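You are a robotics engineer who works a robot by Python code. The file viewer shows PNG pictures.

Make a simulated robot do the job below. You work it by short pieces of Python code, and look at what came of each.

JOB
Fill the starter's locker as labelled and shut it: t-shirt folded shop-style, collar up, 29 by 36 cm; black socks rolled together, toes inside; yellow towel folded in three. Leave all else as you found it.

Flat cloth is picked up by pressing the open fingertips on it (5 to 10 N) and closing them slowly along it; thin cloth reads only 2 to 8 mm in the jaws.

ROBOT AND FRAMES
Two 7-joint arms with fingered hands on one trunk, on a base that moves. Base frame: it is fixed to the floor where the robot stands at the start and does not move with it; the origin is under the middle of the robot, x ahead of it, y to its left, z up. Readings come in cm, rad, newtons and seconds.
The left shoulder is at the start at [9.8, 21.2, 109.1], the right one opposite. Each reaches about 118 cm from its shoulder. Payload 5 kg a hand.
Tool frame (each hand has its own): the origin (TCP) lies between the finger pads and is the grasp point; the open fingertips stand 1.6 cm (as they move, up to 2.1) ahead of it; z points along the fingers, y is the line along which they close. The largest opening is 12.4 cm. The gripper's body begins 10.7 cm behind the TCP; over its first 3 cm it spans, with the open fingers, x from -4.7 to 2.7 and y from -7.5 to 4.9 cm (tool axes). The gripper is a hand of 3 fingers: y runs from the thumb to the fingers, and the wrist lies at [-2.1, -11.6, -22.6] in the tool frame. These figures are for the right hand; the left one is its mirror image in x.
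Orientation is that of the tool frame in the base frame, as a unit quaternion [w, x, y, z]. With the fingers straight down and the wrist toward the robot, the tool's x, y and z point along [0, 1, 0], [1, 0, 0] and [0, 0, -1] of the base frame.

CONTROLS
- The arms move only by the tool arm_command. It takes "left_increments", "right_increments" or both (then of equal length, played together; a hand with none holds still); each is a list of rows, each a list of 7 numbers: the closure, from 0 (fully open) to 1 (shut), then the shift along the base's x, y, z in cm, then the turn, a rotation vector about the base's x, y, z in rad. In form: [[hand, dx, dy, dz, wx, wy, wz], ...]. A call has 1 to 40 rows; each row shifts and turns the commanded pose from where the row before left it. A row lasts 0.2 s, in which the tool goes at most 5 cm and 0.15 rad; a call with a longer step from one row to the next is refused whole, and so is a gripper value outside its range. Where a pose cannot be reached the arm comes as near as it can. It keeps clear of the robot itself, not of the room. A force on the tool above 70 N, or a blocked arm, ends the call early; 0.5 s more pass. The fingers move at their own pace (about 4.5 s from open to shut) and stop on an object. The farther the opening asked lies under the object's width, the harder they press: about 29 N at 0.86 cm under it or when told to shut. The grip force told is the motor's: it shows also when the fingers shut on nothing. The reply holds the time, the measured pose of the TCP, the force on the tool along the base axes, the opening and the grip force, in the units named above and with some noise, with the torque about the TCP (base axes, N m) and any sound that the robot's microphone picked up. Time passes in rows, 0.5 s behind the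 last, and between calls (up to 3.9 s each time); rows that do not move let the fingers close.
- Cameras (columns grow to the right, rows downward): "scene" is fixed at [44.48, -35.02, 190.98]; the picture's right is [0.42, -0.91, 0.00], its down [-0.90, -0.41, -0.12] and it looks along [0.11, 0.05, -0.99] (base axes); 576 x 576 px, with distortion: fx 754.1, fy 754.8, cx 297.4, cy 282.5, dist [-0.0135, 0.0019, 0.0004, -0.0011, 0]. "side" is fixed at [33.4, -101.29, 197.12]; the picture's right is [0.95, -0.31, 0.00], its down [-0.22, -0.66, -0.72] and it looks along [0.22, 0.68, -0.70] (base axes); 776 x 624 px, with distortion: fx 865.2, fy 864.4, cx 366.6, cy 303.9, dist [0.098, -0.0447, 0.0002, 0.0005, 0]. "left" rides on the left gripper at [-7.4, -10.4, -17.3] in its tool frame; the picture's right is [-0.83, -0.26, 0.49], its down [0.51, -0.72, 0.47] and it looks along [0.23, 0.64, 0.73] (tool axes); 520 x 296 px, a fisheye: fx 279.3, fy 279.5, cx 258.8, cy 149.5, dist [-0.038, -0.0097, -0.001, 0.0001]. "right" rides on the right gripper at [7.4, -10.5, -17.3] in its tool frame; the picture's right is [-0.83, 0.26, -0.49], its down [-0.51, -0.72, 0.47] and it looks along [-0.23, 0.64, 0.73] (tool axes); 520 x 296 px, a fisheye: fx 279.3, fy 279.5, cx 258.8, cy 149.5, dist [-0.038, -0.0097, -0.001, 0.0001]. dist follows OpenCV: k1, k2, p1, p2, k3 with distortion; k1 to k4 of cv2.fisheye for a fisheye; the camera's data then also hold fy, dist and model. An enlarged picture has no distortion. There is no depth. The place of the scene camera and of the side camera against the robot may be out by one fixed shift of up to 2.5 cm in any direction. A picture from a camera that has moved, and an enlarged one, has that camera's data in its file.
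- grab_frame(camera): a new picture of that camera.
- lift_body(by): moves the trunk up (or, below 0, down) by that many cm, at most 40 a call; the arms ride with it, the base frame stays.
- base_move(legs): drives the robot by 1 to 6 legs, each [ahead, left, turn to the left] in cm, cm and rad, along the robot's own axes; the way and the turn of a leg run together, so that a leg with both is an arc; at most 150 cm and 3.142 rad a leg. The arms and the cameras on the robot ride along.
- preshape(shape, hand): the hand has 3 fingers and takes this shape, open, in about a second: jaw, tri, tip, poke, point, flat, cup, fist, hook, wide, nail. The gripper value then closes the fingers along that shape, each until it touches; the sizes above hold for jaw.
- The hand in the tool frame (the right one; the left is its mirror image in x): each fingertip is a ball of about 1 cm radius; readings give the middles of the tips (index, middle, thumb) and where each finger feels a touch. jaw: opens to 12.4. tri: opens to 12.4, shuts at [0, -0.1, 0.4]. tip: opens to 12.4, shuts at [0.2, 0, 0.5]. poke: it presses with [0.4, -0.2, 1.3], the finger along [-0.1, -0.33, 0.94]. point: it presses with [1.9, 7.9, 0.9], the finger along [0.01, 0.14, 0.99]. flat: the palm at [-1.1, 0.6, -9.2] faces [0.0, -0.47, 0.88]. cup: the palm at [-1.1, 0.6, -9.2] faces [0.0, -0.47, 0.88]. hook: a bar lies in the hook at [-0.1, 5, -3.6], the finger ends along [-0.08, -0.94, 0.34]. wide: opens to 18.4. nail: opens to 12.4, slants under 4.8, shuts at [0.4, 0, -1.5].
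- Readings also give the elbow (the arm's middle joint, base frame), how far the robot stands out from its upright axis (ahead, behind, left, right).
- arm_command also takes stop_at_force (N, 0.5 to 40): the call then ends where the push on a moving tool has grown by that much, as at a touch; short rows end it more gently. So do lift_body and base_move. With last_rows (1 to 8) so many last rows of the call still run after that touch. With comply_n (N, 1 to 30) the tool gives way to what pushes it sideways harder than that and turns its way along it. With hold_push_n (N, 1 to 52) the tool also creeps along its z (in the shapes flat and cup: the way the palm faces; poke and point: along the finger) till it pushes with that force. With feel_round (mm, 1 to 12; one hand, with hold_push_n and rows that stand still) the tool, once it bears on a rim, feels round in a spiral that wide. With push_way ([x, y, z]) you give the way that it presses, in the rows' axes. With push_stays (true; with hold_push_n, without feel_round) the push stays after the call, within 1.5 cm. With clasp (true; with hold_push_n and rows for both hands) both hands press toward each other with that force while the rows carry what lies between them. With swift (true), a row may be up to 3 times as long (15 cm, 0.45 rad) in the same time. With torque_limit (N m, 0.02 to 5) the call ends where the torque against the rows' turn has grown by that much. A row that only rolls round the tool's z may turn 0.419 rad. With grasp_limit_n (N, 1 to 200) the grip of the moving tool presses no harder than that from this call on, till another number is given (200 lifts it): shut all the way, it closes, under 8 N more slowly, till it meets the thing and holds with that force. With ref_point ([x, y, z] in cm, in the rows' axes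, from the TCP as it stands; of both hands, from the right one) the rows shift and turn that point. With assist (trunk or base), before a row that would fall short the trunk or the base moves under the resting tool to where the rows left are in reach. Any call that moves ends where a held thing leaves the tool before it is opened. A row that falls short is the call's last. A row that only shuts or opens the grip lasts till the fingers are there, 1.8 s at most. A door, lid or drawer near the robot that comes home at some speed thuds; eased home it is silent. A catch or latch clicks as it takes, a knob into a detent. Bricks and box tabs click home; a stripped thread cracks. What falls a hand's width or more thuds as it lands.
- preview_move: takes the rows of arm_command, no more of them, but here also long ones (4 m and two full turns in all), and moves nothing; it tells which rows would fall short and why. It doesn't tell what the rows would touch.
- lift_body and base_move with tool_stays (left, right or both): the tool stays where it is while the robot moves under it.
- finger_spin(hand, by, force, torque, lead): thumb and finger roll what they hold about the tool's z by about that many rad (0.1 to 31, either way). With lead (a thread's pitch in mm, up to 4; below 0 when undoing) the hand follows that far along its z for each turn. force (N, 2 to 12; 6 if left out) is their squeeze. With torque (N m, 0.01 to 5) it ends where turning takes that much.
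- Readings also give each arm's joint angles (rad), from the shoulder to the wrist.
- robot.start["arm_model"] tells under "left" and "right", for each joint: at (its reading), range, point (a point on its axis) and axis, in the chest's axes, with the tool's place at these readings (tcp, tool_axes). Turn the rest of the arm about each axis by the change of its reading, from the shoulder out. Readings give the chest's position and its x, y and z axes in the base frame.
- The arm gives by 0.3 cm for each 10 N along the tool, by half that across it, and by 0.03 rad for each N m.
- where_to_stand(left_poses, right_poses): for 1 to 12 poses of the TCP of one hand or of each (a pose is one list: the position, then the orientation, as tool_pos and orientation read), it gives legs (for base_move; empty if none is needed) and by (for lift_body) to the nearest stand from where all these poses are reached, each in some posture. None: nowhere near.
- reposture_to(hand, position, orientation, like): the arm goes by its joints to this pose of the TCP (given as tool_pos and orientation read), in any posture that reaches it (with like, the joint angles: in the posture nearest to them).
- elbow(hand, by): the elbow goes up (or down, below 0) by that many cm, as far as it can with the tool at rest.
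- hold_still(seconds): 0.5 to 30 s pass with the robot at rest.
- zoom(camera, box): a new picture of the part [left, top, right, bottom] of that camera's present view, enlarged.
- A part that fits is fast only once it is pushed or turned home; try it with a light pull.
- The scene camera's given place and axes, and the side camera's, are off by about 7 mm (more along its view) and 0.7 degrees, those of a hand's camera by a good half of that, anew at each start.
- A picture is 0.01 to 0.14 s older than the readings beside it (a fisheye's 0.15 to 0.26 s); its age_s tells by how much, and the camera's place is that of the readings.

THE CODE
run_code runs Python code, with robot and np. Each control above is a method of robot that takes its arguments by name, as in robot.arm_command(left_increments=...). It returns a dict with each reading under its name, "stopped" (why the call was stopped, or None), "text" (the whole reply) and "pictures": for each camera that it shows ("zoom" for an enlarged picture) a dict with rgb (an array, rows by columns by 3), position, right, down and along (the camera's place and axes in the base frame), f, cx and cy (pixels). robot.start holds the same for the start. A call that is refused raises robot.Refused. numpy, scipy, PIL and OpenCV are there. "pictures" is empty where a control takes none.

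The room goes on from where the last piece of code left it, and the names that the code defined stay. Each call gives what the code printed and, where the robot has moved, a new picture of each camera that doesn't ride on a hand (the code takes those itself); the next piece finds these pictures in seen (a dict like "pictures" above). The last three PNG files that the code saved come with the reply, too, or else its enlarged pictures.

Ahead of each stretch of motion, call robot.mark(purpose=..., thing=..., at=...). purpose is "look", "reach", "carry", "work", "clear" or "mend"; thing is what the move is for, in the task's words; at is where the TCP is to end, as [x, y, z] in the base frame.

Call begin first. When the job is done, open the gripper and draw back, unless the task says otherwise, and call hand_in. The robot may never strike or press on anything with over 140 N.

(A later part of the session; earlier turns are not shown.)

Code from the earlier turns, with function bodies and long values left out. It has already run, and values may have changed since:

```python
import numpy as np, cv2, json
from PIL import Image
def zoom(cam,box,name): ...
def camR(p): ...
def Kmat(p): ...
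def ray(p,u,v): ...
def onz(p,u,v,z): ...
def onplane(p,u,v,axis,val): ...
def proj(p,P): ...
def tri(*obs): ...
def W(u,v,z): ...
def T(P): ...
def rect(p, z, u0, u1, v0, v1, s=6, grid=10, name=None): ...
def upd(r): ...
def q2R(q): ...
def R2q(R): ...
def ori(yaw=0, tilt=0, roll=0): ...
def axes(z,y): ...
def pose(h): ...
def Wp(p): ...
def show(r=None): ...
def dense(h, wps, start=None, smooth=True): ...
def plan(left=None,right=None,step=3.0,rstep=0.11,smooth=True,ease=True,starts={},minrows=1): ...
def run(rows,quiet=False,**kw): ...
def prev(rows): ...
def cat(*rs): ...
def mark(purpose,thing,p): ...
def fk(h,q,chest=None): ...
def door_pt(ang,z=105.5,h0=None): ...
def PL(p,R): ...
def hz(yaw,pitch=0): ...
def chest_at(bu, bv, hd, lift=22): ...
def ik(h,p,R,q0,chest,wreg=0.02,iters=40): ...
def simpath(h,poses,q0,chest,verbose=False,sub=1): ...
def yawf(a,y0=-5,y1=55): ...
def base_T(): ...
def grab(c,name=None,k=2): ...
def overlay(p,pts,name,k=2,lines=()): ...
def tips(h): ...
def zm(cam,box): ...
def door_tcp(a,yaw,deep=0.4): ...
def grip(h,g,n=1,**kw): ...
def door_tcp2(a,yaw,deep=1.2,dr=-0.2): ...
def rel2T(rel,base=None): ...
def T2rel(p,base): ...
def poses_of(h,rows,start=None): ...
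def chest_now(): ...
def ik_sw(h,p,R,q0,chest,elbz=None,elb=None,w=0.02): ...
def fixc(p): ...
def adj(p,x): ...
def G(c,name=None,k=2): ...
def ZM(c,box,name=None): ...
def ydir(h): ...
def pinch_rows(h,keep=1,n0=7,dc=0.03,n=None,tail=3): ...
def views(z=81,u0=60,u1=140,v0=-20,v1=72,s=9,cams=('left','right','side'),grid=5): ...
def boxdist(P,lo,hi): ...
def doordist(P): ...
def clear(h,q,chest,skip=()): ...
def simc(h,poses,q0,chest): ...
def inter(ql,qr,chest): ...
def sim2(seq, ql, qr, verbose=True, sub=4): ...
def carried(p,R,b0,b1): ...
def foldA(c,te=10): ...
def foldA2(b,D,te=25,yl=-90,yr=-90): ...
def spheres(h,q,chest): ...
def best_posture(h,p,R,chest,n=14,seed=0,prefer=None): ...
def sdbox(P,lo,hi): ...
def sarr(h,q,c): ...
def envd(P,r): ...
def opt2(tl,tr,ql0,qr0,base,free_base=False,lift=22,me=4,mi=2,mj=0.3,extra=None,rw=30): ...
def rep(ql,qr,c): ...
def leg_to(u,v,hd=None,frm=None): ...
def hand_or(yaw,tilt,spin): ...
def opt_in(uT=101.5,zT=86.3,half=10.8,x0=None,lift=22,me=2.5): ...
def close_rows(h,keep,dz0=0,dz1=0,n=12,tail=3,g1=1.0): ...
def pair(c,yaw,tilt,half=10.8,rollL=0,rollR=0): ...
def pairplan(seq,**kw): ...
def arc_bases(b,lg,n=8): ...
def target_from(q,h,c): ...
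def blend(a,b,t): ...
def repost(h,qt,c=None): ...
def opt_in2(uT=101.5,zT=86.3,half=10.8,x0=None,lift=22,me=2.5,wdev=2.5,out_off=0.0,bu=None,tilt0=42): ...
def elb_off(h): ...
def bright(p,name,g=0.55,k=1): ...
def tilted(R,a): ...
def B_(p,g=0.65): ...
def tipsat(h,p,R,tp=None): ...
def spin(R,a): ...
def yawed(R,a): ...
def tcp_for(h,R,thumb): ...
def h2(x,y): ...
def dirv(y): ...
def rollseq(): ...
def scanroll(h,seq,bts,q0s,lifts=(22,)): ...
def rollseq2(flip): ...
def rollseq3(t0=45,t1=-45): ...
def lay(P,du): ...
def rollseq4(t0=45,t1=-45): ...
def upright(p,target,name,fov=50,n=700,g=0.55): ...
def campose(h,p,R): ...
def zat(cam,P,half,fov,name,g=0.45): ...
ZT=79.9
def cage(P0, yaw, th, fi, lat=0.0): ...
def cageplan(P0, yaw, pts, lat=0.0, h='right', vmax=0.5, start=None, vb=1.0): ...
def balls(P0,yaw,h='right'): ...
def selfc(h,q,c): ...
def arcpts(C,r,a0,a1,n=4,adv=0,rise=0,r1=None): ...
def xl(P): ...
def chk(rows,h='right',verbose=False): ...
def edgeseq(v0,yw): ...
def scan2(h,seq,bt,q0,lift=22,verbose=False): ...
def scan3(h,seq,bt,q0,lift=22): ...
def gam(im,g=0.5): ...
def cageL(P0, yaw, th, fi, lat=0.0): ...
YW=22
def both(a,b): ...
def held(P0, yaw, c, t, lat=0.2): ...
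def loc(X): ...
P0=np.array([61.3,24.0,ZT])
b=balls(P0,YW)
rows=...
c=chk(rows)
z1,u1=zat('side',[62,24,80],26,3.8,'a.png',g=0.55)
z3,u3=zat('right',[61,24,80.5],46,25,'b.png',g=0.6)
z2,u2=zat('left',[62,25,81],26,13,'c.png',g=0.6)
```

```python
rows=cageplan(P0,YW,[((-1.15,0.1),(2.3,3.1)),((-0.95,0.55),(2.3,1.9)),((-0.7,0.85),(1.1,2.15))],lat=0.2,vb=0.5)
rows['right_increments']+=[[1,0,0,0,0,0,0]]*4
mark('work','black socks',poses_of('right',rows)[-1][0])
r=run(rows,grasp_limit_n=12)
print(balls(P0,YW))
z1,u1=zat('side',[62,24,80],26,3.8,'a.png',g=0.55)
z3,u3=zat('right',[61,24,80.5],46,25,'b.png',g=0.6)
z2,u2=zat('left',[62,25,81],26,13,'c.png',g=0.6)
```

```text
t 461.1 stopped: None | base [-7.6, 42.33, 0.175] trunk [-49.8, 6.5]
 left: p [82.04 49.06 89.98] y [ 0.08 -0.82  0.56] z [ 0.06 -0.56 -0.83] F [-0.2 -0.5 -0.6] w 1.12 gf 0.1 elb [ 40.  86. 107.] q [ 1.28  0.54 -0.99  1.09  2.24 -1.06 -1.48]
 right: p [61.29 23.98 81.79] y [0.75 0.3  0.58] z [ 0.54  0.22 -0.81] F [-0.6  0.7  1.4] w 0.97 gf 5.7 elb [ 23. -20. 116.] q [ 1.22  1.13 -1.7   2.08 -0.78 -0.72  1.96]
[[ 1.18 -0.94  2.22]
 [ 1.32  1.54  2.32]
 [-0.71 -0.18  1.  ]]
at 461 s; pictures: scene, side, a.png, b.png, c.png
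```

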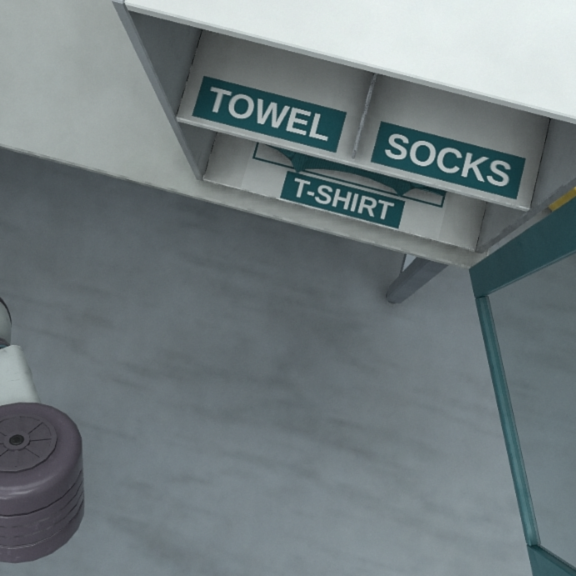

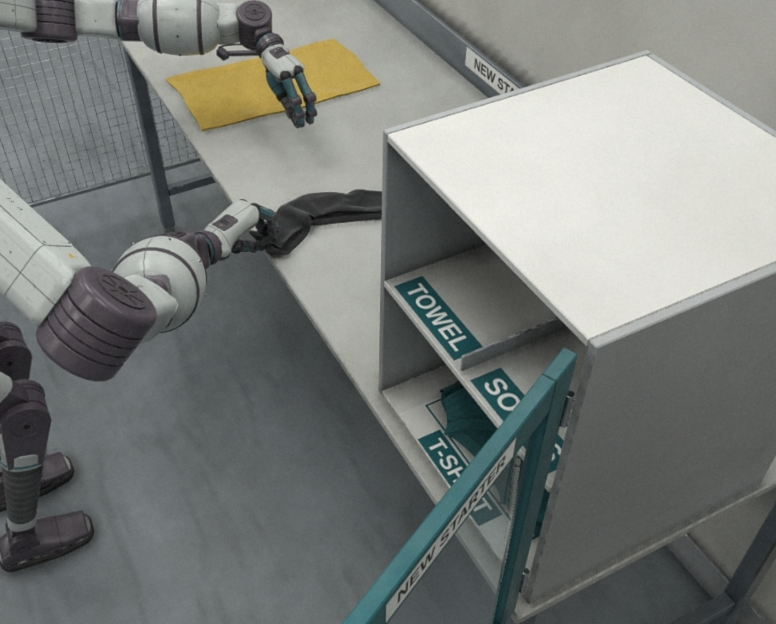

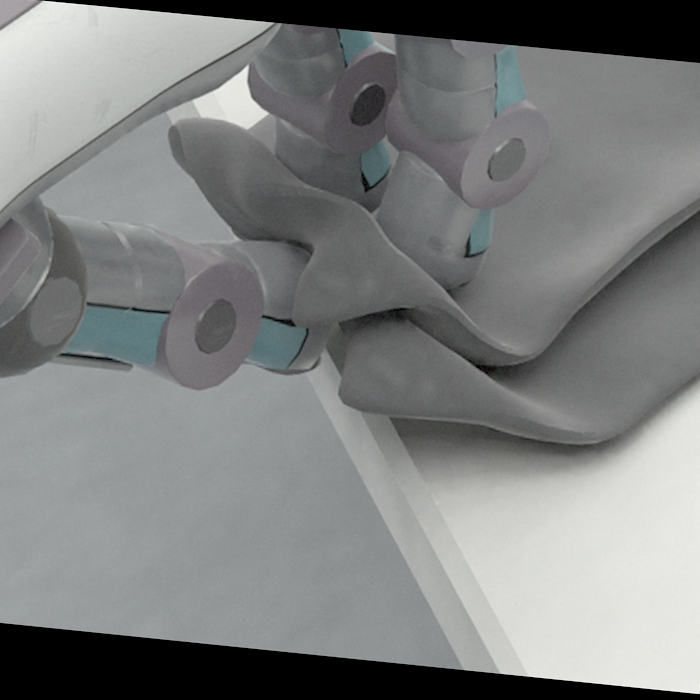

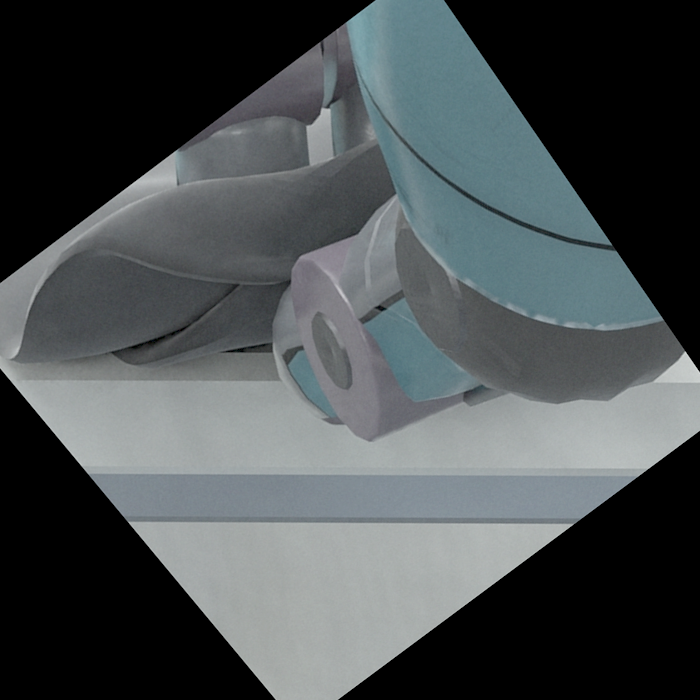

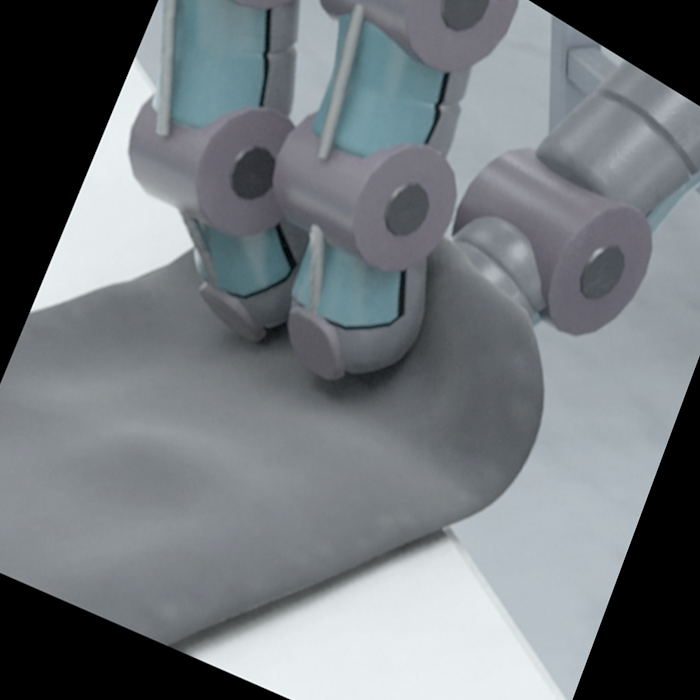

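```python
YW=23
fl=[held(P0,YW,c_,t) for c_,t in(((-1.4,3.3),25),((-0.6,4.4),0),((1.4,4.3),-28),((3.4,3.0),-57))]
rows=plan(right=fl,step=1.4,rstep=0.13);c=chk(rows,verbose=True);assert c['selfc']>0 and c['err']<0.3 and c['inter']>4
mark('work','black socks',fl[-1][0])
r=run(rows)
print(balls(P0,YW))
z1,u1=zat('side',[66,26,81],42,6.4,'a.png',g=0.55)
z3,u3=zat('right',[64,25,81],70,40,'b.png',g=0.6)
z2,u2=zat('left',[66,27,81],45,24,'c.png',g=0.6)
```

```text
15 rows {'err': 0, 'inter': 15.5, 'env': 4.0, 'margin': 0.35, 'selfc': 1.0}
   left [82.04 49.06 89.98] q [ 1.24  0.52 -0.9   1.09  2.15 -1.1  -1.44] elb [ 40.  85. 106.] wr [ 81.9  71.4 102.2] m0.71 j5 {}
   right [64.75 25.47 83.13] q [ 1.78  0.51 -1.93  1.32  1.7  -1.45  0.39] elb [ 48.   1. 124.] wr [ 77.2  28.4 105.1] m0.56 j6 {'table': (4.0, 'hand')}
   inter (15.5, 'hand', 'cam')
t 464.7 stopped: None | base [-7.61, 42.33, 0.175] trunk [-49.8, 6.5]
 left: p [81.96 49.07 89.97] y [ 0.08 -0.82  0.56] z [ 0.06 -0.56 -0.83] F [-0.2 -0.3 -0.6] w 1.12 gf 0.3 elb [ 40.  86. 107.] q [ 1.28  0.54 -0.99  1.09  2.24 -1.06 -1.47]
 right: p [64.79 25.57 83.36] y [ 0.5   0.21 -0.84] z [-0.77 -0.32 -0.55] F [2.  0.3 7.1] w 0.32 gf 11.6 elb [ 49.   3. 127.] q [ 1.87  0.48 -2.09  1.32  1.82 -1.36  0.38]
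[[ 3.94 -0.85  2.32]
 [ 4.04  1.4   2.55]
 [ 2.86 -0.2   4.26]]
at 465 s; pictures: scene, side, a.png, b.png, c.png
```

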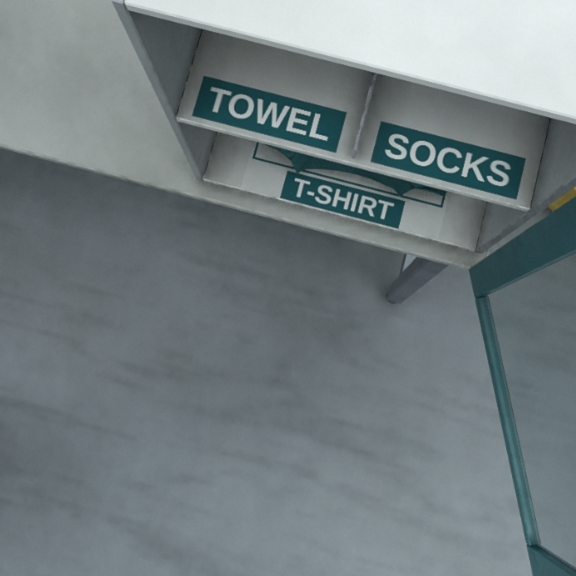

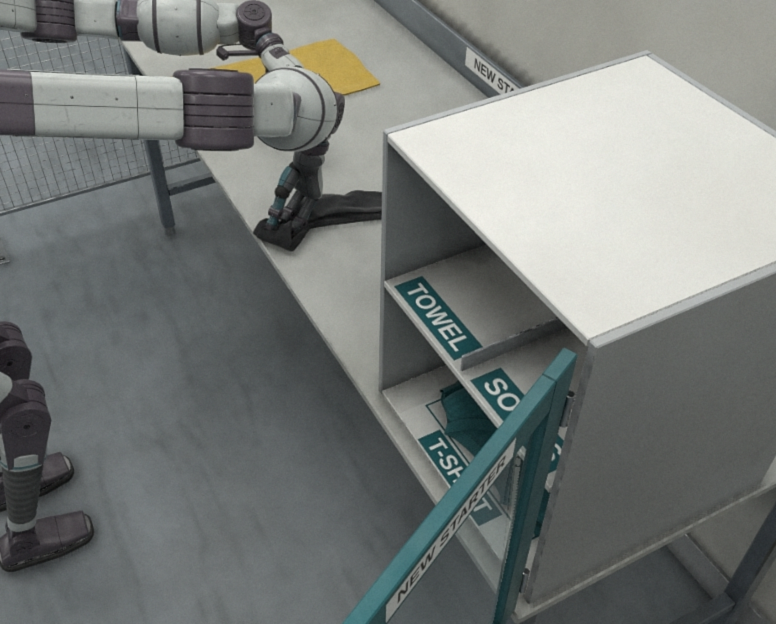

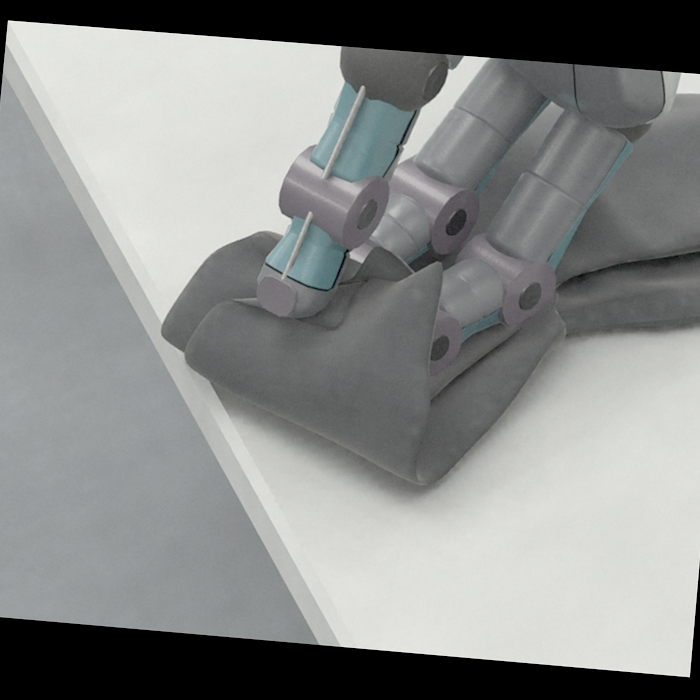

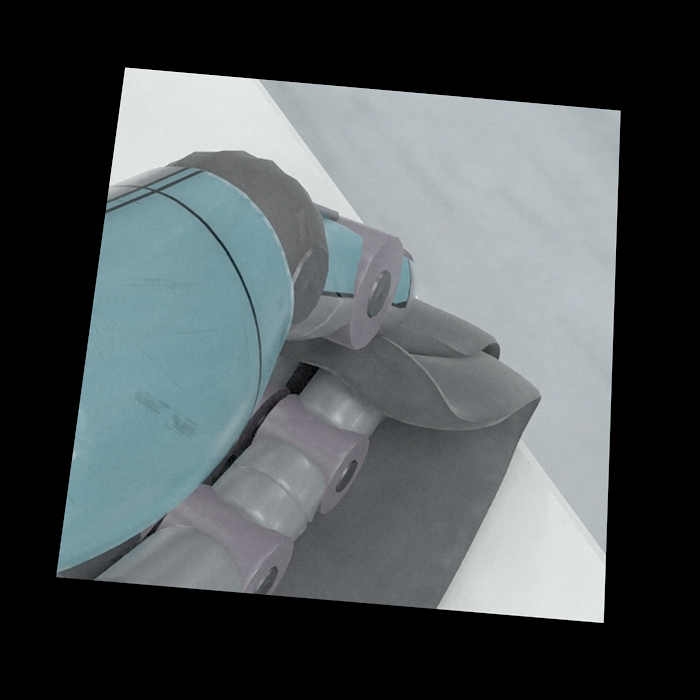

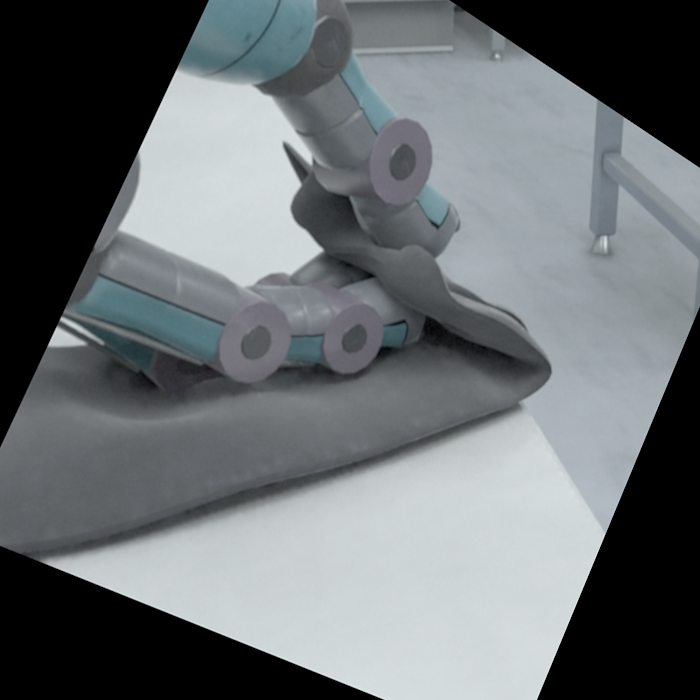

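```python
rows=cageplan(P0,YW,[((2.8,3.92),(4.0,2.08)),((2.5,4.1),(4.9,2.7)),((2.2,3.0),(6.6,2.8)),((2.1,2.0),(8.2,3.0))],lat=0.2,vb=0.7)
c=chk(rows);assert c['selfc']>0 and c['err']<0.3
mark('work','black socks',poses_of('right',rows)[-1][0])
r=run(rows)
print(balls(P0,YW))
z1,u1=zat('side',[66,26,81],42,6.4,'a.png',g=0.55)
z3,u3=zat('right',[65,25,81],70,40,'b.png',g=0.6)
z2,u2=zat('left',[66,27,81],45,24,'c.png',g=0.6)
```

```text
13 rows {'err': 0, 'inter': 17.9, 'env': 99, 'margin': 0.51, 'selfc': 1.0}
t 468.4 stopped: None | base [-7.6, 42.33, 0.175] trunk [-49.8, 6.5]
 left: p [82.02 49.06 89.96] y [ 0.08 -0.82  0.56] z [ 0.06 -0.56 -0.83] F [-0.1 -0.4 -0.6] w 1.12 gf 0.0 elb [ 40.  86. 107.] q [ 1.28  0.54 -0.99  1.09  2.23 -1.06 -1.47]
 right: p [65.89 25.97 82.53] y [0.91 0.39 0.15] z [ 0.14  0.05 -0.99] F [0.  0.1 2.1] w 4.3 gf 0.1 elb [ 33. -16. 123.] q [ 1.7   0.98 -1.95  2.    0.31 -0.68  1.31]
[[ 8.09 -0.93  2.62]
 [ 8.03  1.62  2.53]
 [ 1.83 -0.01  1.79]]
at 469 s; pictures: scene, side, a.png, b.png, c.png
```

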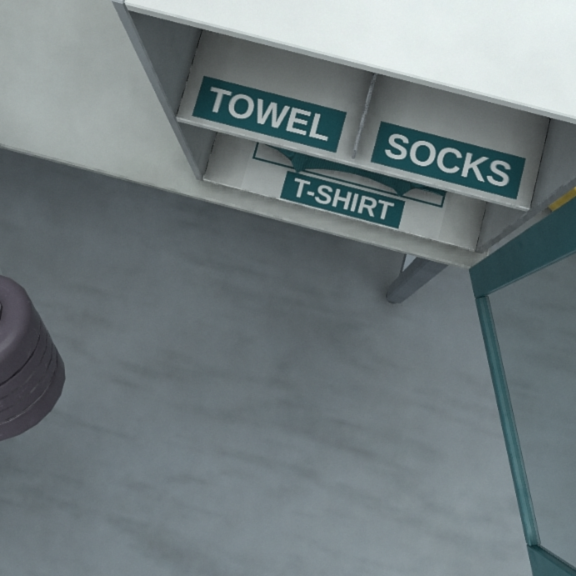

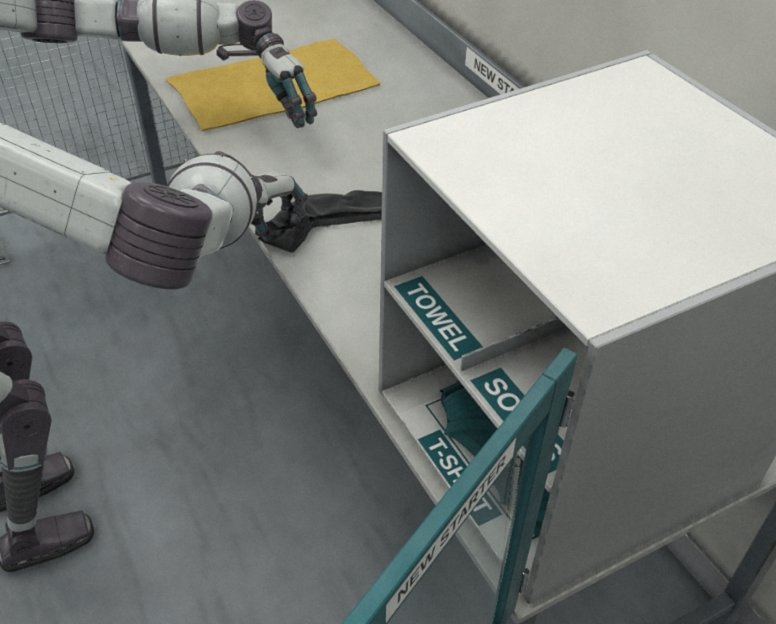

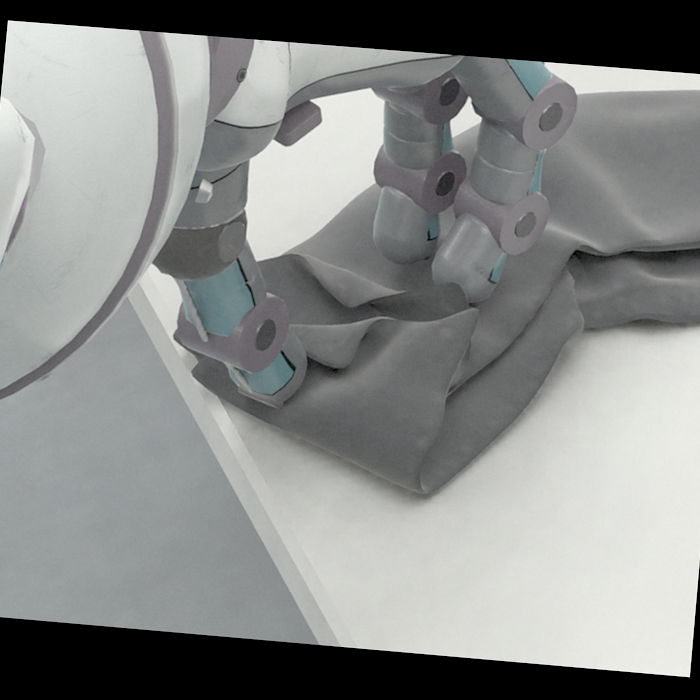

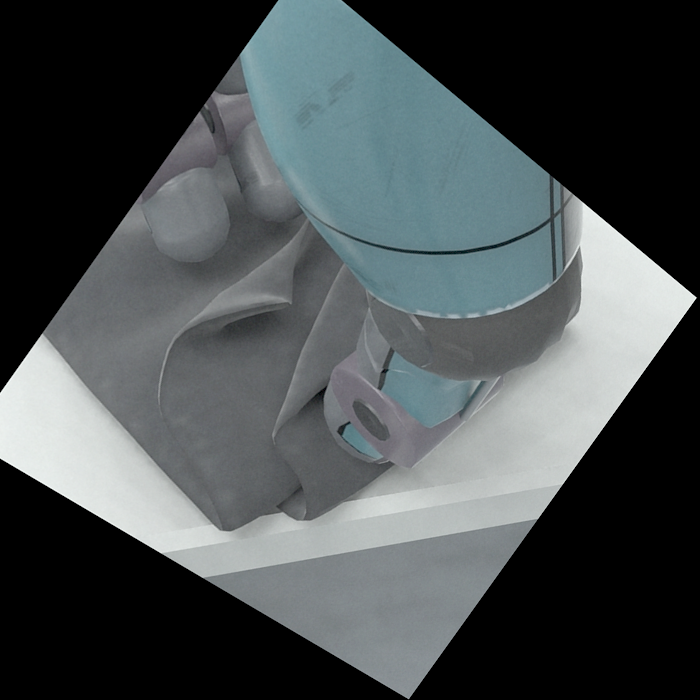

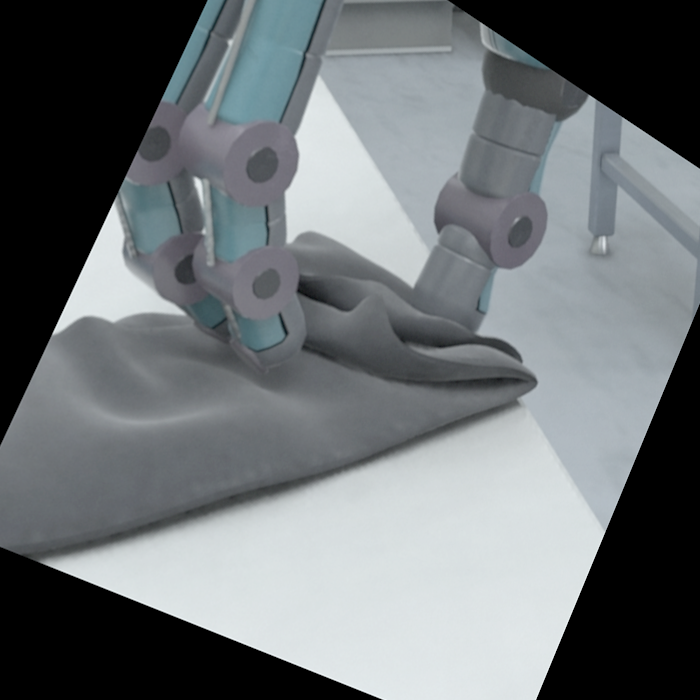

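```python
pts=[((2.1,2.0),(8.2,3.0)),((2.0,2.0),(7.2,4.5)),((1.9,2.0),(4.7,4.2)),((1.6,2.2),(4.9,2.6)),((0.8,2.5),(5.3,1.85)),((-4.0,1.2),(2.4,1.85)),((-4.9,-1.9),(0.8,1.85)),((-3.2,-2.6),(0.6,1.85))]
rows=cageplan(P0,YW,pts,lat=0.2,vb=0.9)
c=chk(rows);assert c['selfc']>0 and c['err']<0.3
mark('work','black socks',poses_of('right',rows)[-1][0])
r=run(rows)
print(balls(P0,YW))
z1,u1=zat('side',[64,25,80],42,6.4,'a.png',g=0.55)
z3,u3=zat('right',[60,24,80],60,35,'b.png',g=0.6)
z2,u2=zat('left',[63,26,80],36,18,'c.png',g=0.6)
```

```text
30 rows {'err': 0, 'inter': 25.5, 'env': 99, 'margin': 0.39, 'selfc': 1.0}
t 475.1 stopped: None | base [-7.6, 42.32, 0.175] trunk [-49.8, 6.5]
 left: p [82.01 49.05 90.01] y [ 0.08 -0.82  0.56] z [ 0.06 -0.56 -0.83] F [ 0.1 -0.2 -0.6] w 1.12 gf 0.2 elb [ 40.  86. 107.] q [ 1.28  0.54 -0.99  1.09  2.23 -1.06 -1.47]
 right: p [59.88 23.3  79.82] y [0.59 0.26 0.76] z [ 0.7   0.3  -0.64] F [-0.6  0.5  4.6] w 4.19 gf 4.0 elb [ 20. -19. 112.] q [ 1.02  1.11 -1.63  1.96 -1.31 -0.84  2.31]
[[ 0.73 -0.74  1.98]
 [ 0.87  1.75  2.05]
 [-3.21  0.05 -2.49]]
at 475 s; pictures: scene, side, a.png, b.png, c.png
```

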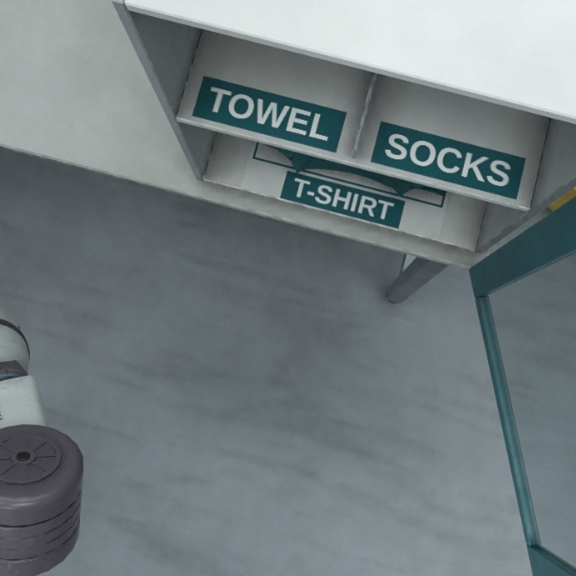

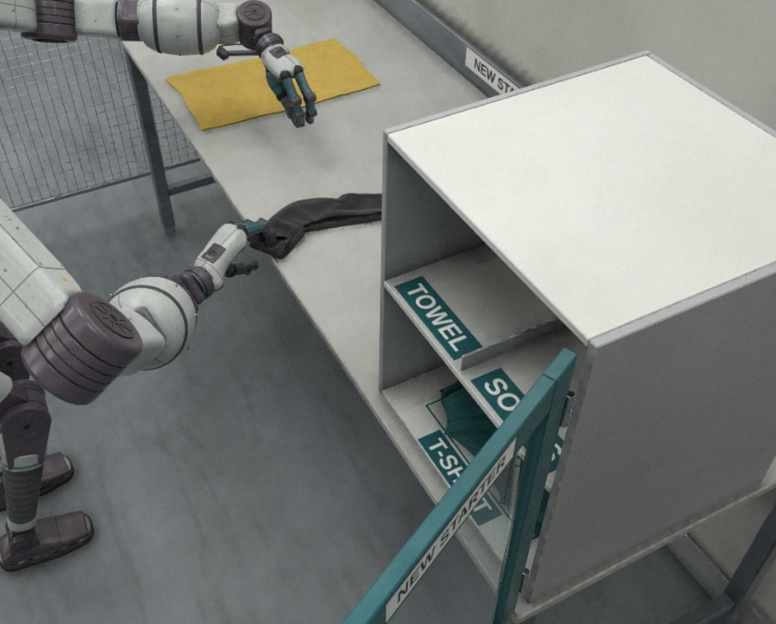

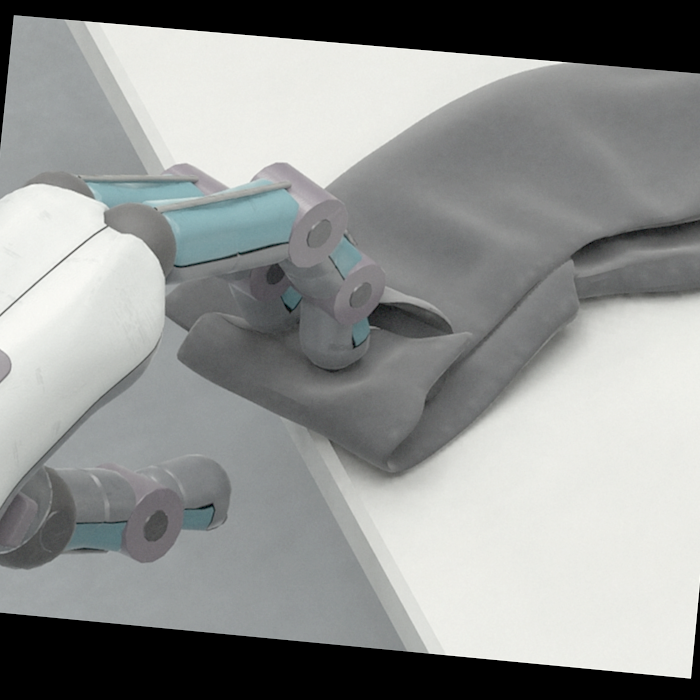

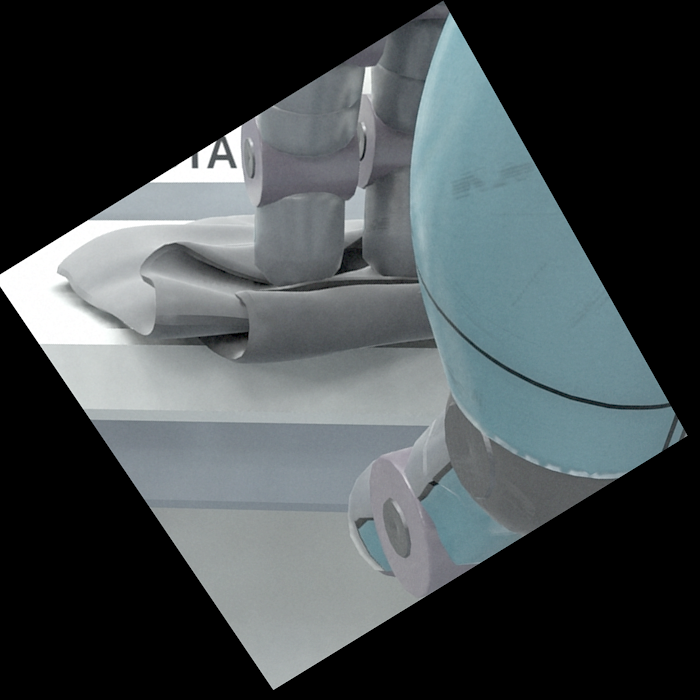

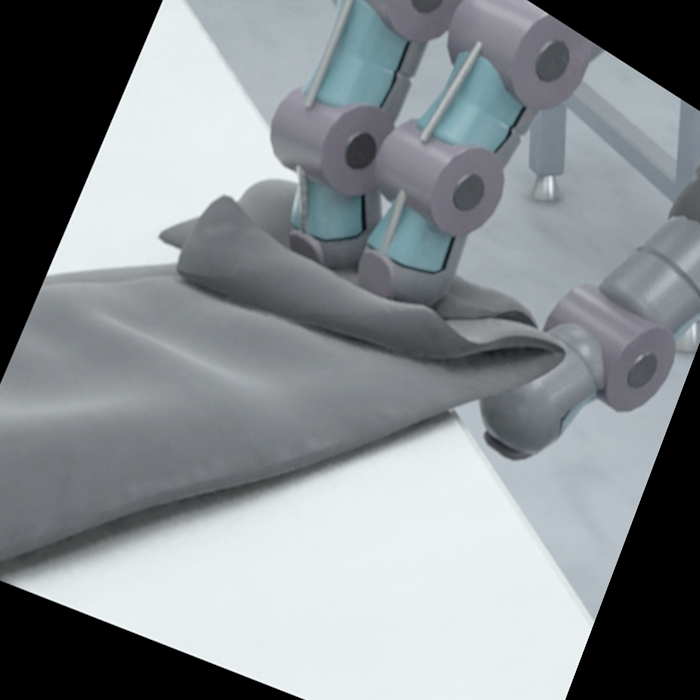

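```python
X,e=tri((u1,180,355),(u3,246,335));print('B left corner',T(X).round(2),loc(X),e)
X,e=tri((u1,167,305),(u3,154,318));print('A left corner',T(X).round(2),loc(X),e)
X,e=tri((u1,470,333),(u2,160,236));print('B right tip',T(X).round(2),loc(X),e)
for nm,xy,z in(('B right corner',(395,470),80.3),('fold mid',(285,418),80.4),('A tip',(415,305),82)): X=onz(u1,*xy,z);print(nm,T(X).round(2),loc(X))
for nm,xy,z in(('A front',(180,272),81),('A front mid',(300,330),81),('A front left',(450,362),81)): X=onz(u2,*xy,z);print(nm,T(X).round(2),loc(X))
```

```text
B left corner [59.11 25.92 80.41] [-1.27 -2.62  0.51] [0.05, 0.05]
A left corner [59.38 27.78 80.72] [-0.29 -4.23  0.82] [0.1, 0.1]
B right tip [66.63 22.65 81.65] [4.38 3.32 1.75] [0.2, 0.2]
B right corner [63.26 19.21 80.3 ] [-0.07  5.18  0.4 ]
fold mid [61.05 22.31 80.4 ] [-0.89  1.45  0.5 ]
A tip [65.65 23.99 82.  ] [4.   1.71 2.1 ]
A front [66.12 23.34 81.  ] [4.18 2.49 1.1 ]
A front mid [64.27 27.04 81.  ] [ 3.92 -1.64  1.1 ]
A front left [61.75 29.27 81.  ] [ 2.47 -4.67  1.1 ]
at 475 s; pictures: none, as the robot has not moved
```

```python
pts=[((-3.2,-2.6),(0.6,1.85)),((-2.6,-2.1),(1.3,2.9)),((-2.0,-2.1),(2.7,2.8)),((-1.8,-2.6),(2.7,1.75)),((-1.8,-2.2),(0.5,1.75)),((-1.55,-0.5),(0.4,1.85)),((-1.55,0.25),(-0.05,2.15))]
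rows=cageplan(P0,YW,pts,lat=0.2,vb=0.7)
rows['right_increments']+=[[1,0,0,0,0,0,0]]*4
c=chk(rows);assert c['selfc']>0 and c['err']<0.3
mark('work','black socks',poses_of('right',rows)[-1][0])
r=run(rows,grasp_limit_n=12)
print(balls(P0,YW))
z1,u1=zat('side',[62,24,80],32,4.8,'a.png',g=0.55)
z3,u3=zat('right',[60,24,80],60,35,'b.png',g=0.6)
z2,u2=zat('left',[62,26,80],32,16,'c.png',g=0.6)
```

```text
21 rows {'err': 0, 'inter': 36.4, 'env': 99, 'margin': 0.53, 'selfc': 1.0}
t 479.9 stopped: None | base [-7.6, 42.33, 0.175] trunk [-49.8, 6.5]
 left: p [82.02 49.07 89.97] y [ 0.08 -0.82  0.56] z [ 0.06 -0.56 -0.83] F [-0.1 -0.5 -0.6] w 1.12 gf 0.0 elb [ 40.  86. 107.] q [ 1.28  0.54 -0.99  1.09  2.24 -1.06 -1.47]
 right: p [60.18 23.59 81.31] y [0.58 0.24 0.78] z [ 0.72  0.31 -0.62] F [-0.4  1.4  4. ] w 0.6 gf 11.3 elb [ 20. -19. 112.] q [ 1.01  1.11 -1.6   1.98 -1.32 -0.86  2.32]
[[-0.06 -0.91  1.96]
 [-0.04  1.38  2.11]
 [-1.67 -0.11  0.27]]
at 480 s; pictures: scene, side, a.png, b.png, c.png
```

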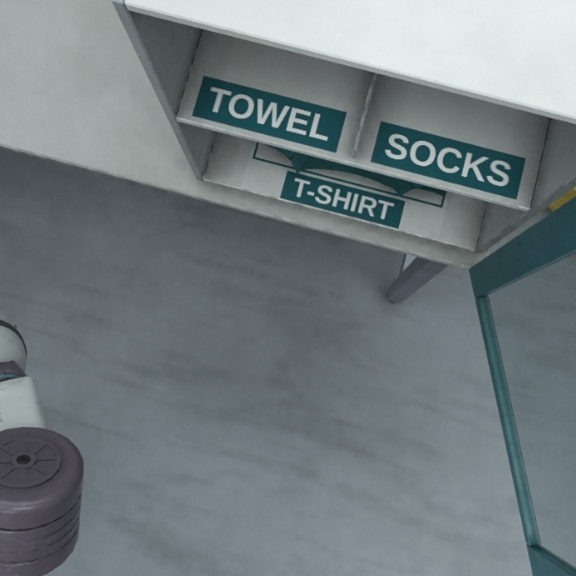

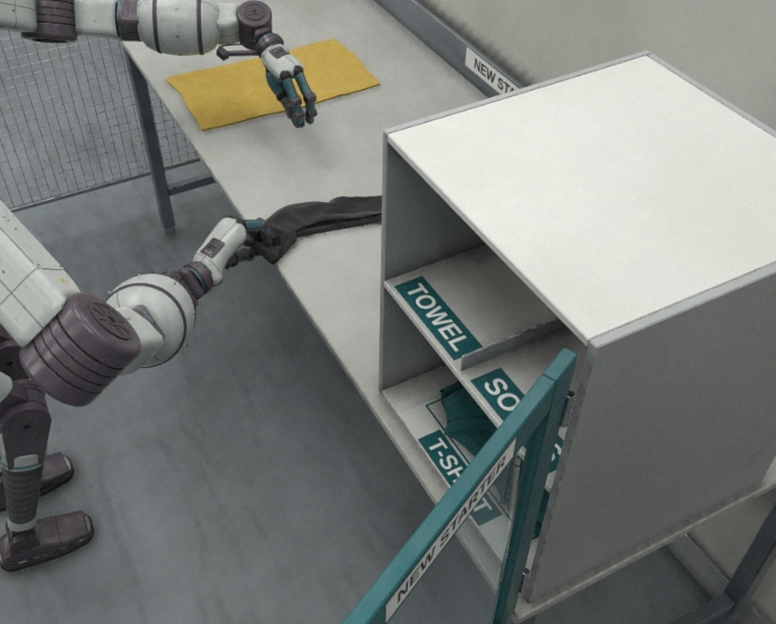

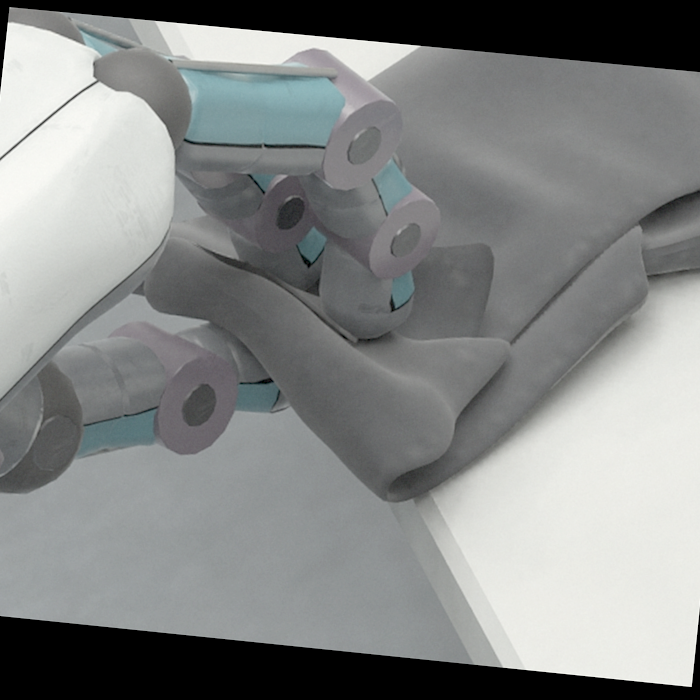

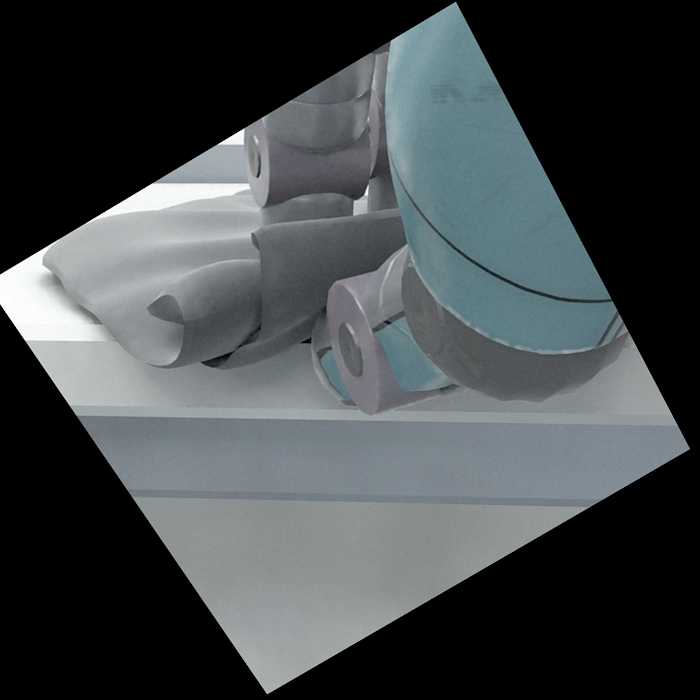

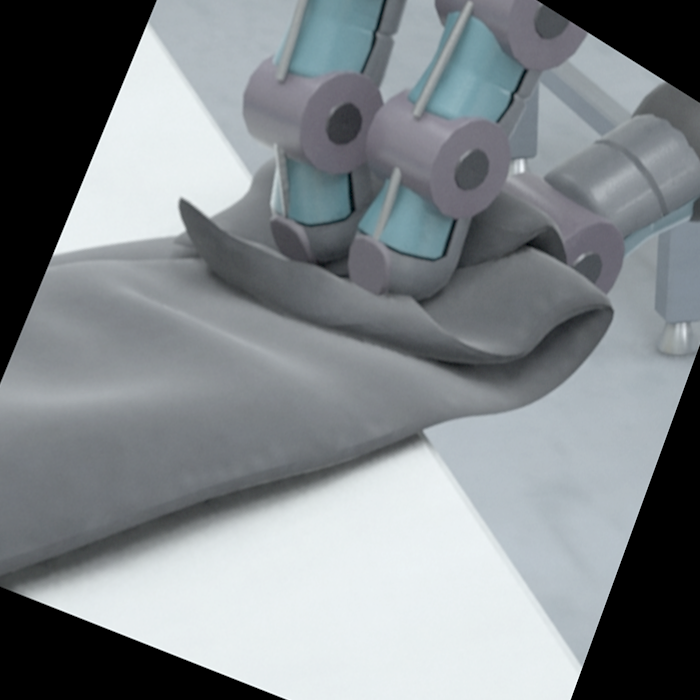

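```python
fl=[held(P0,YW,c_,t) for c_,t in(((-1.6,3.2),30),((-0.5,4.7),0),((2.0,4.8),-30),((4.6,3.5),-57))]
rows=plan(right=fl,step=1.4,rstep=0.13);c=chk(rows);assert c['selfc']>0 and c['err']<0.3 and c['inter']>4
mark('work','black socks',fl[-1][0])
r=run(rows)
print(balls(P0,YW))
z1,u1=zat('side',[67,26,81],42,6.4,'a.png',g=0.55)
z3,u3=zat('right',[65,25,81],70,40,'b.png',g=0.6)
z2,u2=zat('left',[66,27,81],45,24,'c.png',g=0.6)
```

```text
17 rows {'err': 0, 'inter': 14.5, 'env': 4.5, 'margin': 0.34, 'selfc': 1.0}
t 483.7 stopped: None | base [-7.61, 42.32, 0.175] trunk [-49.8, 6.5]
 left: p [82.   49.05 90.  ] y [ 0.08 -0.82  0.56] z [ 0.06 -0.56 -0.83] F [-0.1 -0.4 -0.4] w 1.12 gf 0.0 elb [ 40.  86. 107.] q [ 1.28  0.54 -0.99  1.09  2.24 -1.06 -1.47]
 right: p [65.88 25.95 83.65] y [ 0.5   0.22 -0.84] z [-0.77 -0.33 -0.55] F [1.3 0.3 1.3] w 0.45 gf 11.4 elb [ 49.   3. 126.] q [ 1.83  0.47 -2.    1.28  1.77 -1.42  0.36]
[[ 5.12 -0.91  2.86]
 [ 5.25  1.47  2.64]
 [ 3.96 -0.13  4.67]]
at 486 s; pictures: scene, side, a.png, b.png, c.png
```

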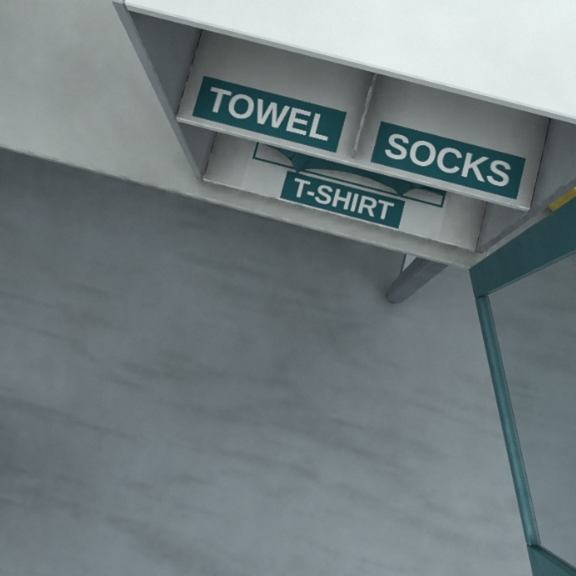

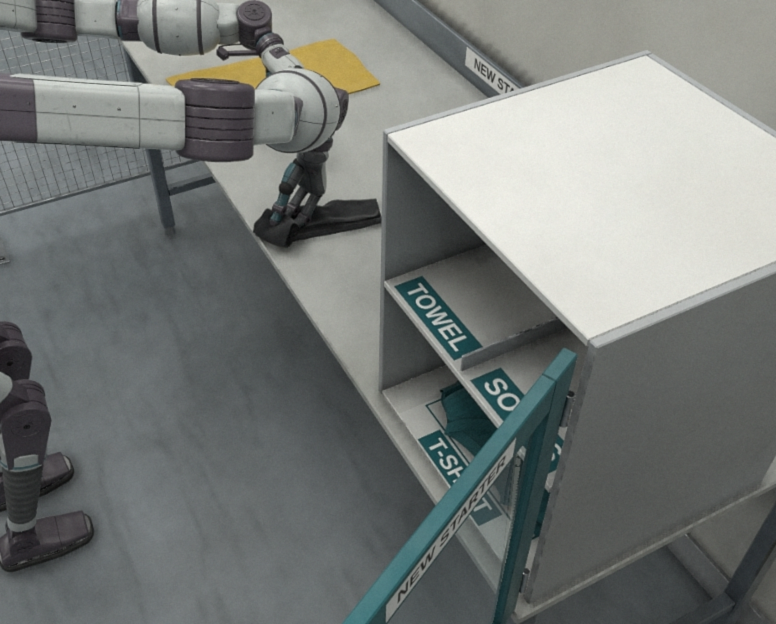

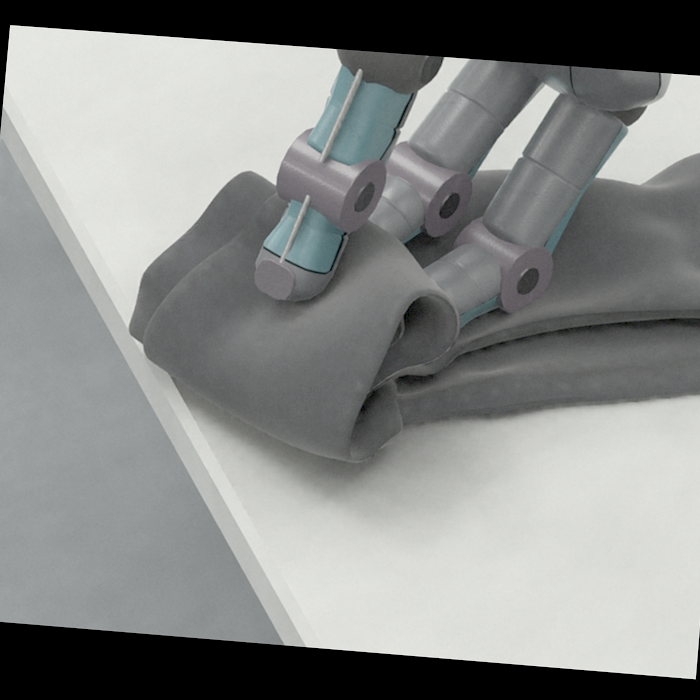

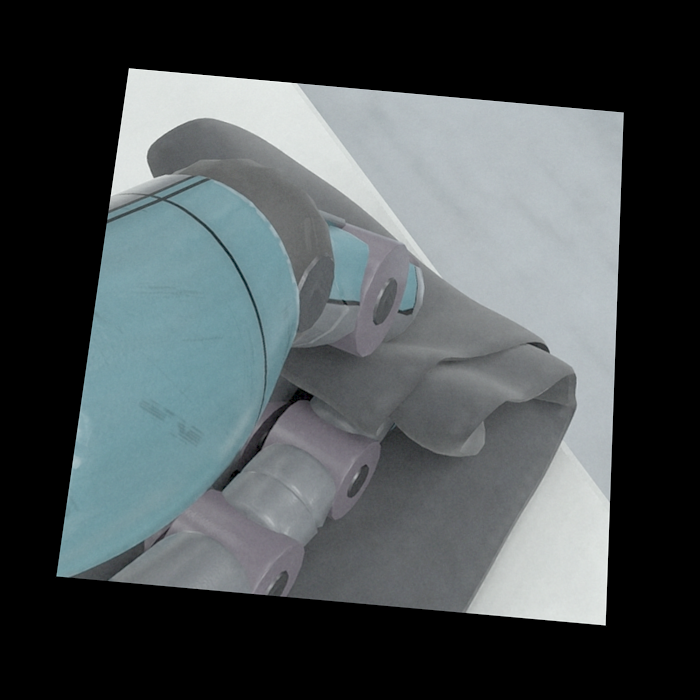

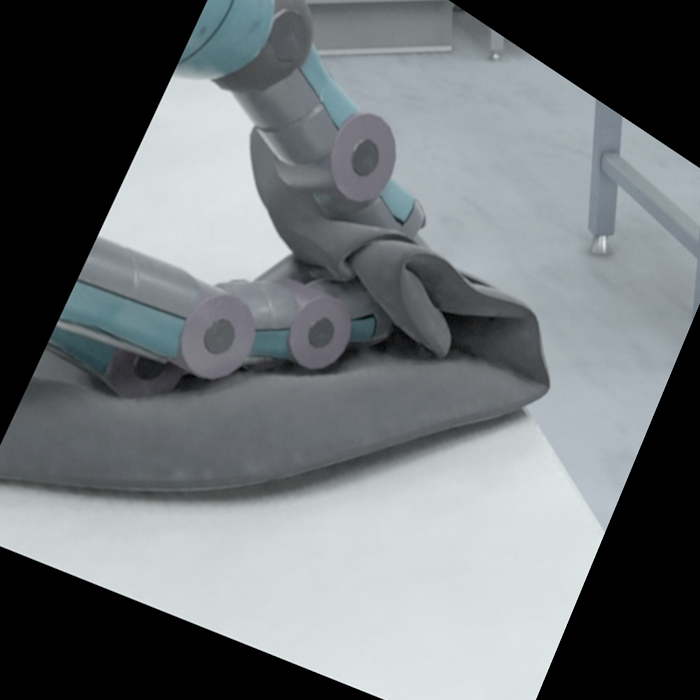

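```python
rows=cageplan(P0,YW,[((4.0,4.42),(5.2,2.58)),((3.5,4.5),(6.1,2.8)),((2.8,3.6),(7.9,2.8)),((2.3,2.7),(9.0,3.2))],lat=0.2,vb=0.7)
c=chk(rows);assert c['selfc']>0 and c['err']<0.3
mark('work','black socks',poses_of('right',rows)[-1][0])
r=run(rows)
print(balls(P0,YW))
z1,u1=zat('side',[71,26,81],60,9,'a.png',g=0.55)
z2,u2=zat('left',[66,27,81],45,24,'c.png',g=0.6)
a=gam(rect(z1,80.6,56,90,14,38,s=22,grid=5));pl=G('left');b=gam(rect(pl,80.6,56,90,14,38,s=22,grid=5))
Image.fromarray(np.hstack([a,b])).save('b.png')
```

```text
13 rows {'err': 0, 'inter': 16.9, 'env': 99, 'margin': 0.54, 'selfc': 1.0}
t 488.9 stopped: None | base [-7.6, 42.32, 0.175] trunk [-49.8, 6.5]
 left: p [82.01 49.04 89.99] y [ 0.08 -0.82  0.56] z [ 0.06 -0.56 -0.83] F [-0.2 -0.3 -0.3] w 1.12 gf 0.1 elb [ 40.  86. 107.] q [ 1.28  0.55 -0.99  1.1   2.23 -1.06 -1.47]
 right: p [66.48 26.2  83.22] y [0.92 0.39 0.08] z [ 0.07  0.03 -1.  ] F [0.3 0.5 0.6] w 4.58 gf 0.1 elb [ 34. -15. 124.] q [ 1.71  0.95 -1.92  1.98  0.5  -0.71  1.18]
[[ 8.93 -0.79  3.15]
 [ 8.96  1.64  3.12]
 [ 2.25 -0.07  2.75]]
at 489 s; pictures: scene, side, a.png, c.png, b.png
```

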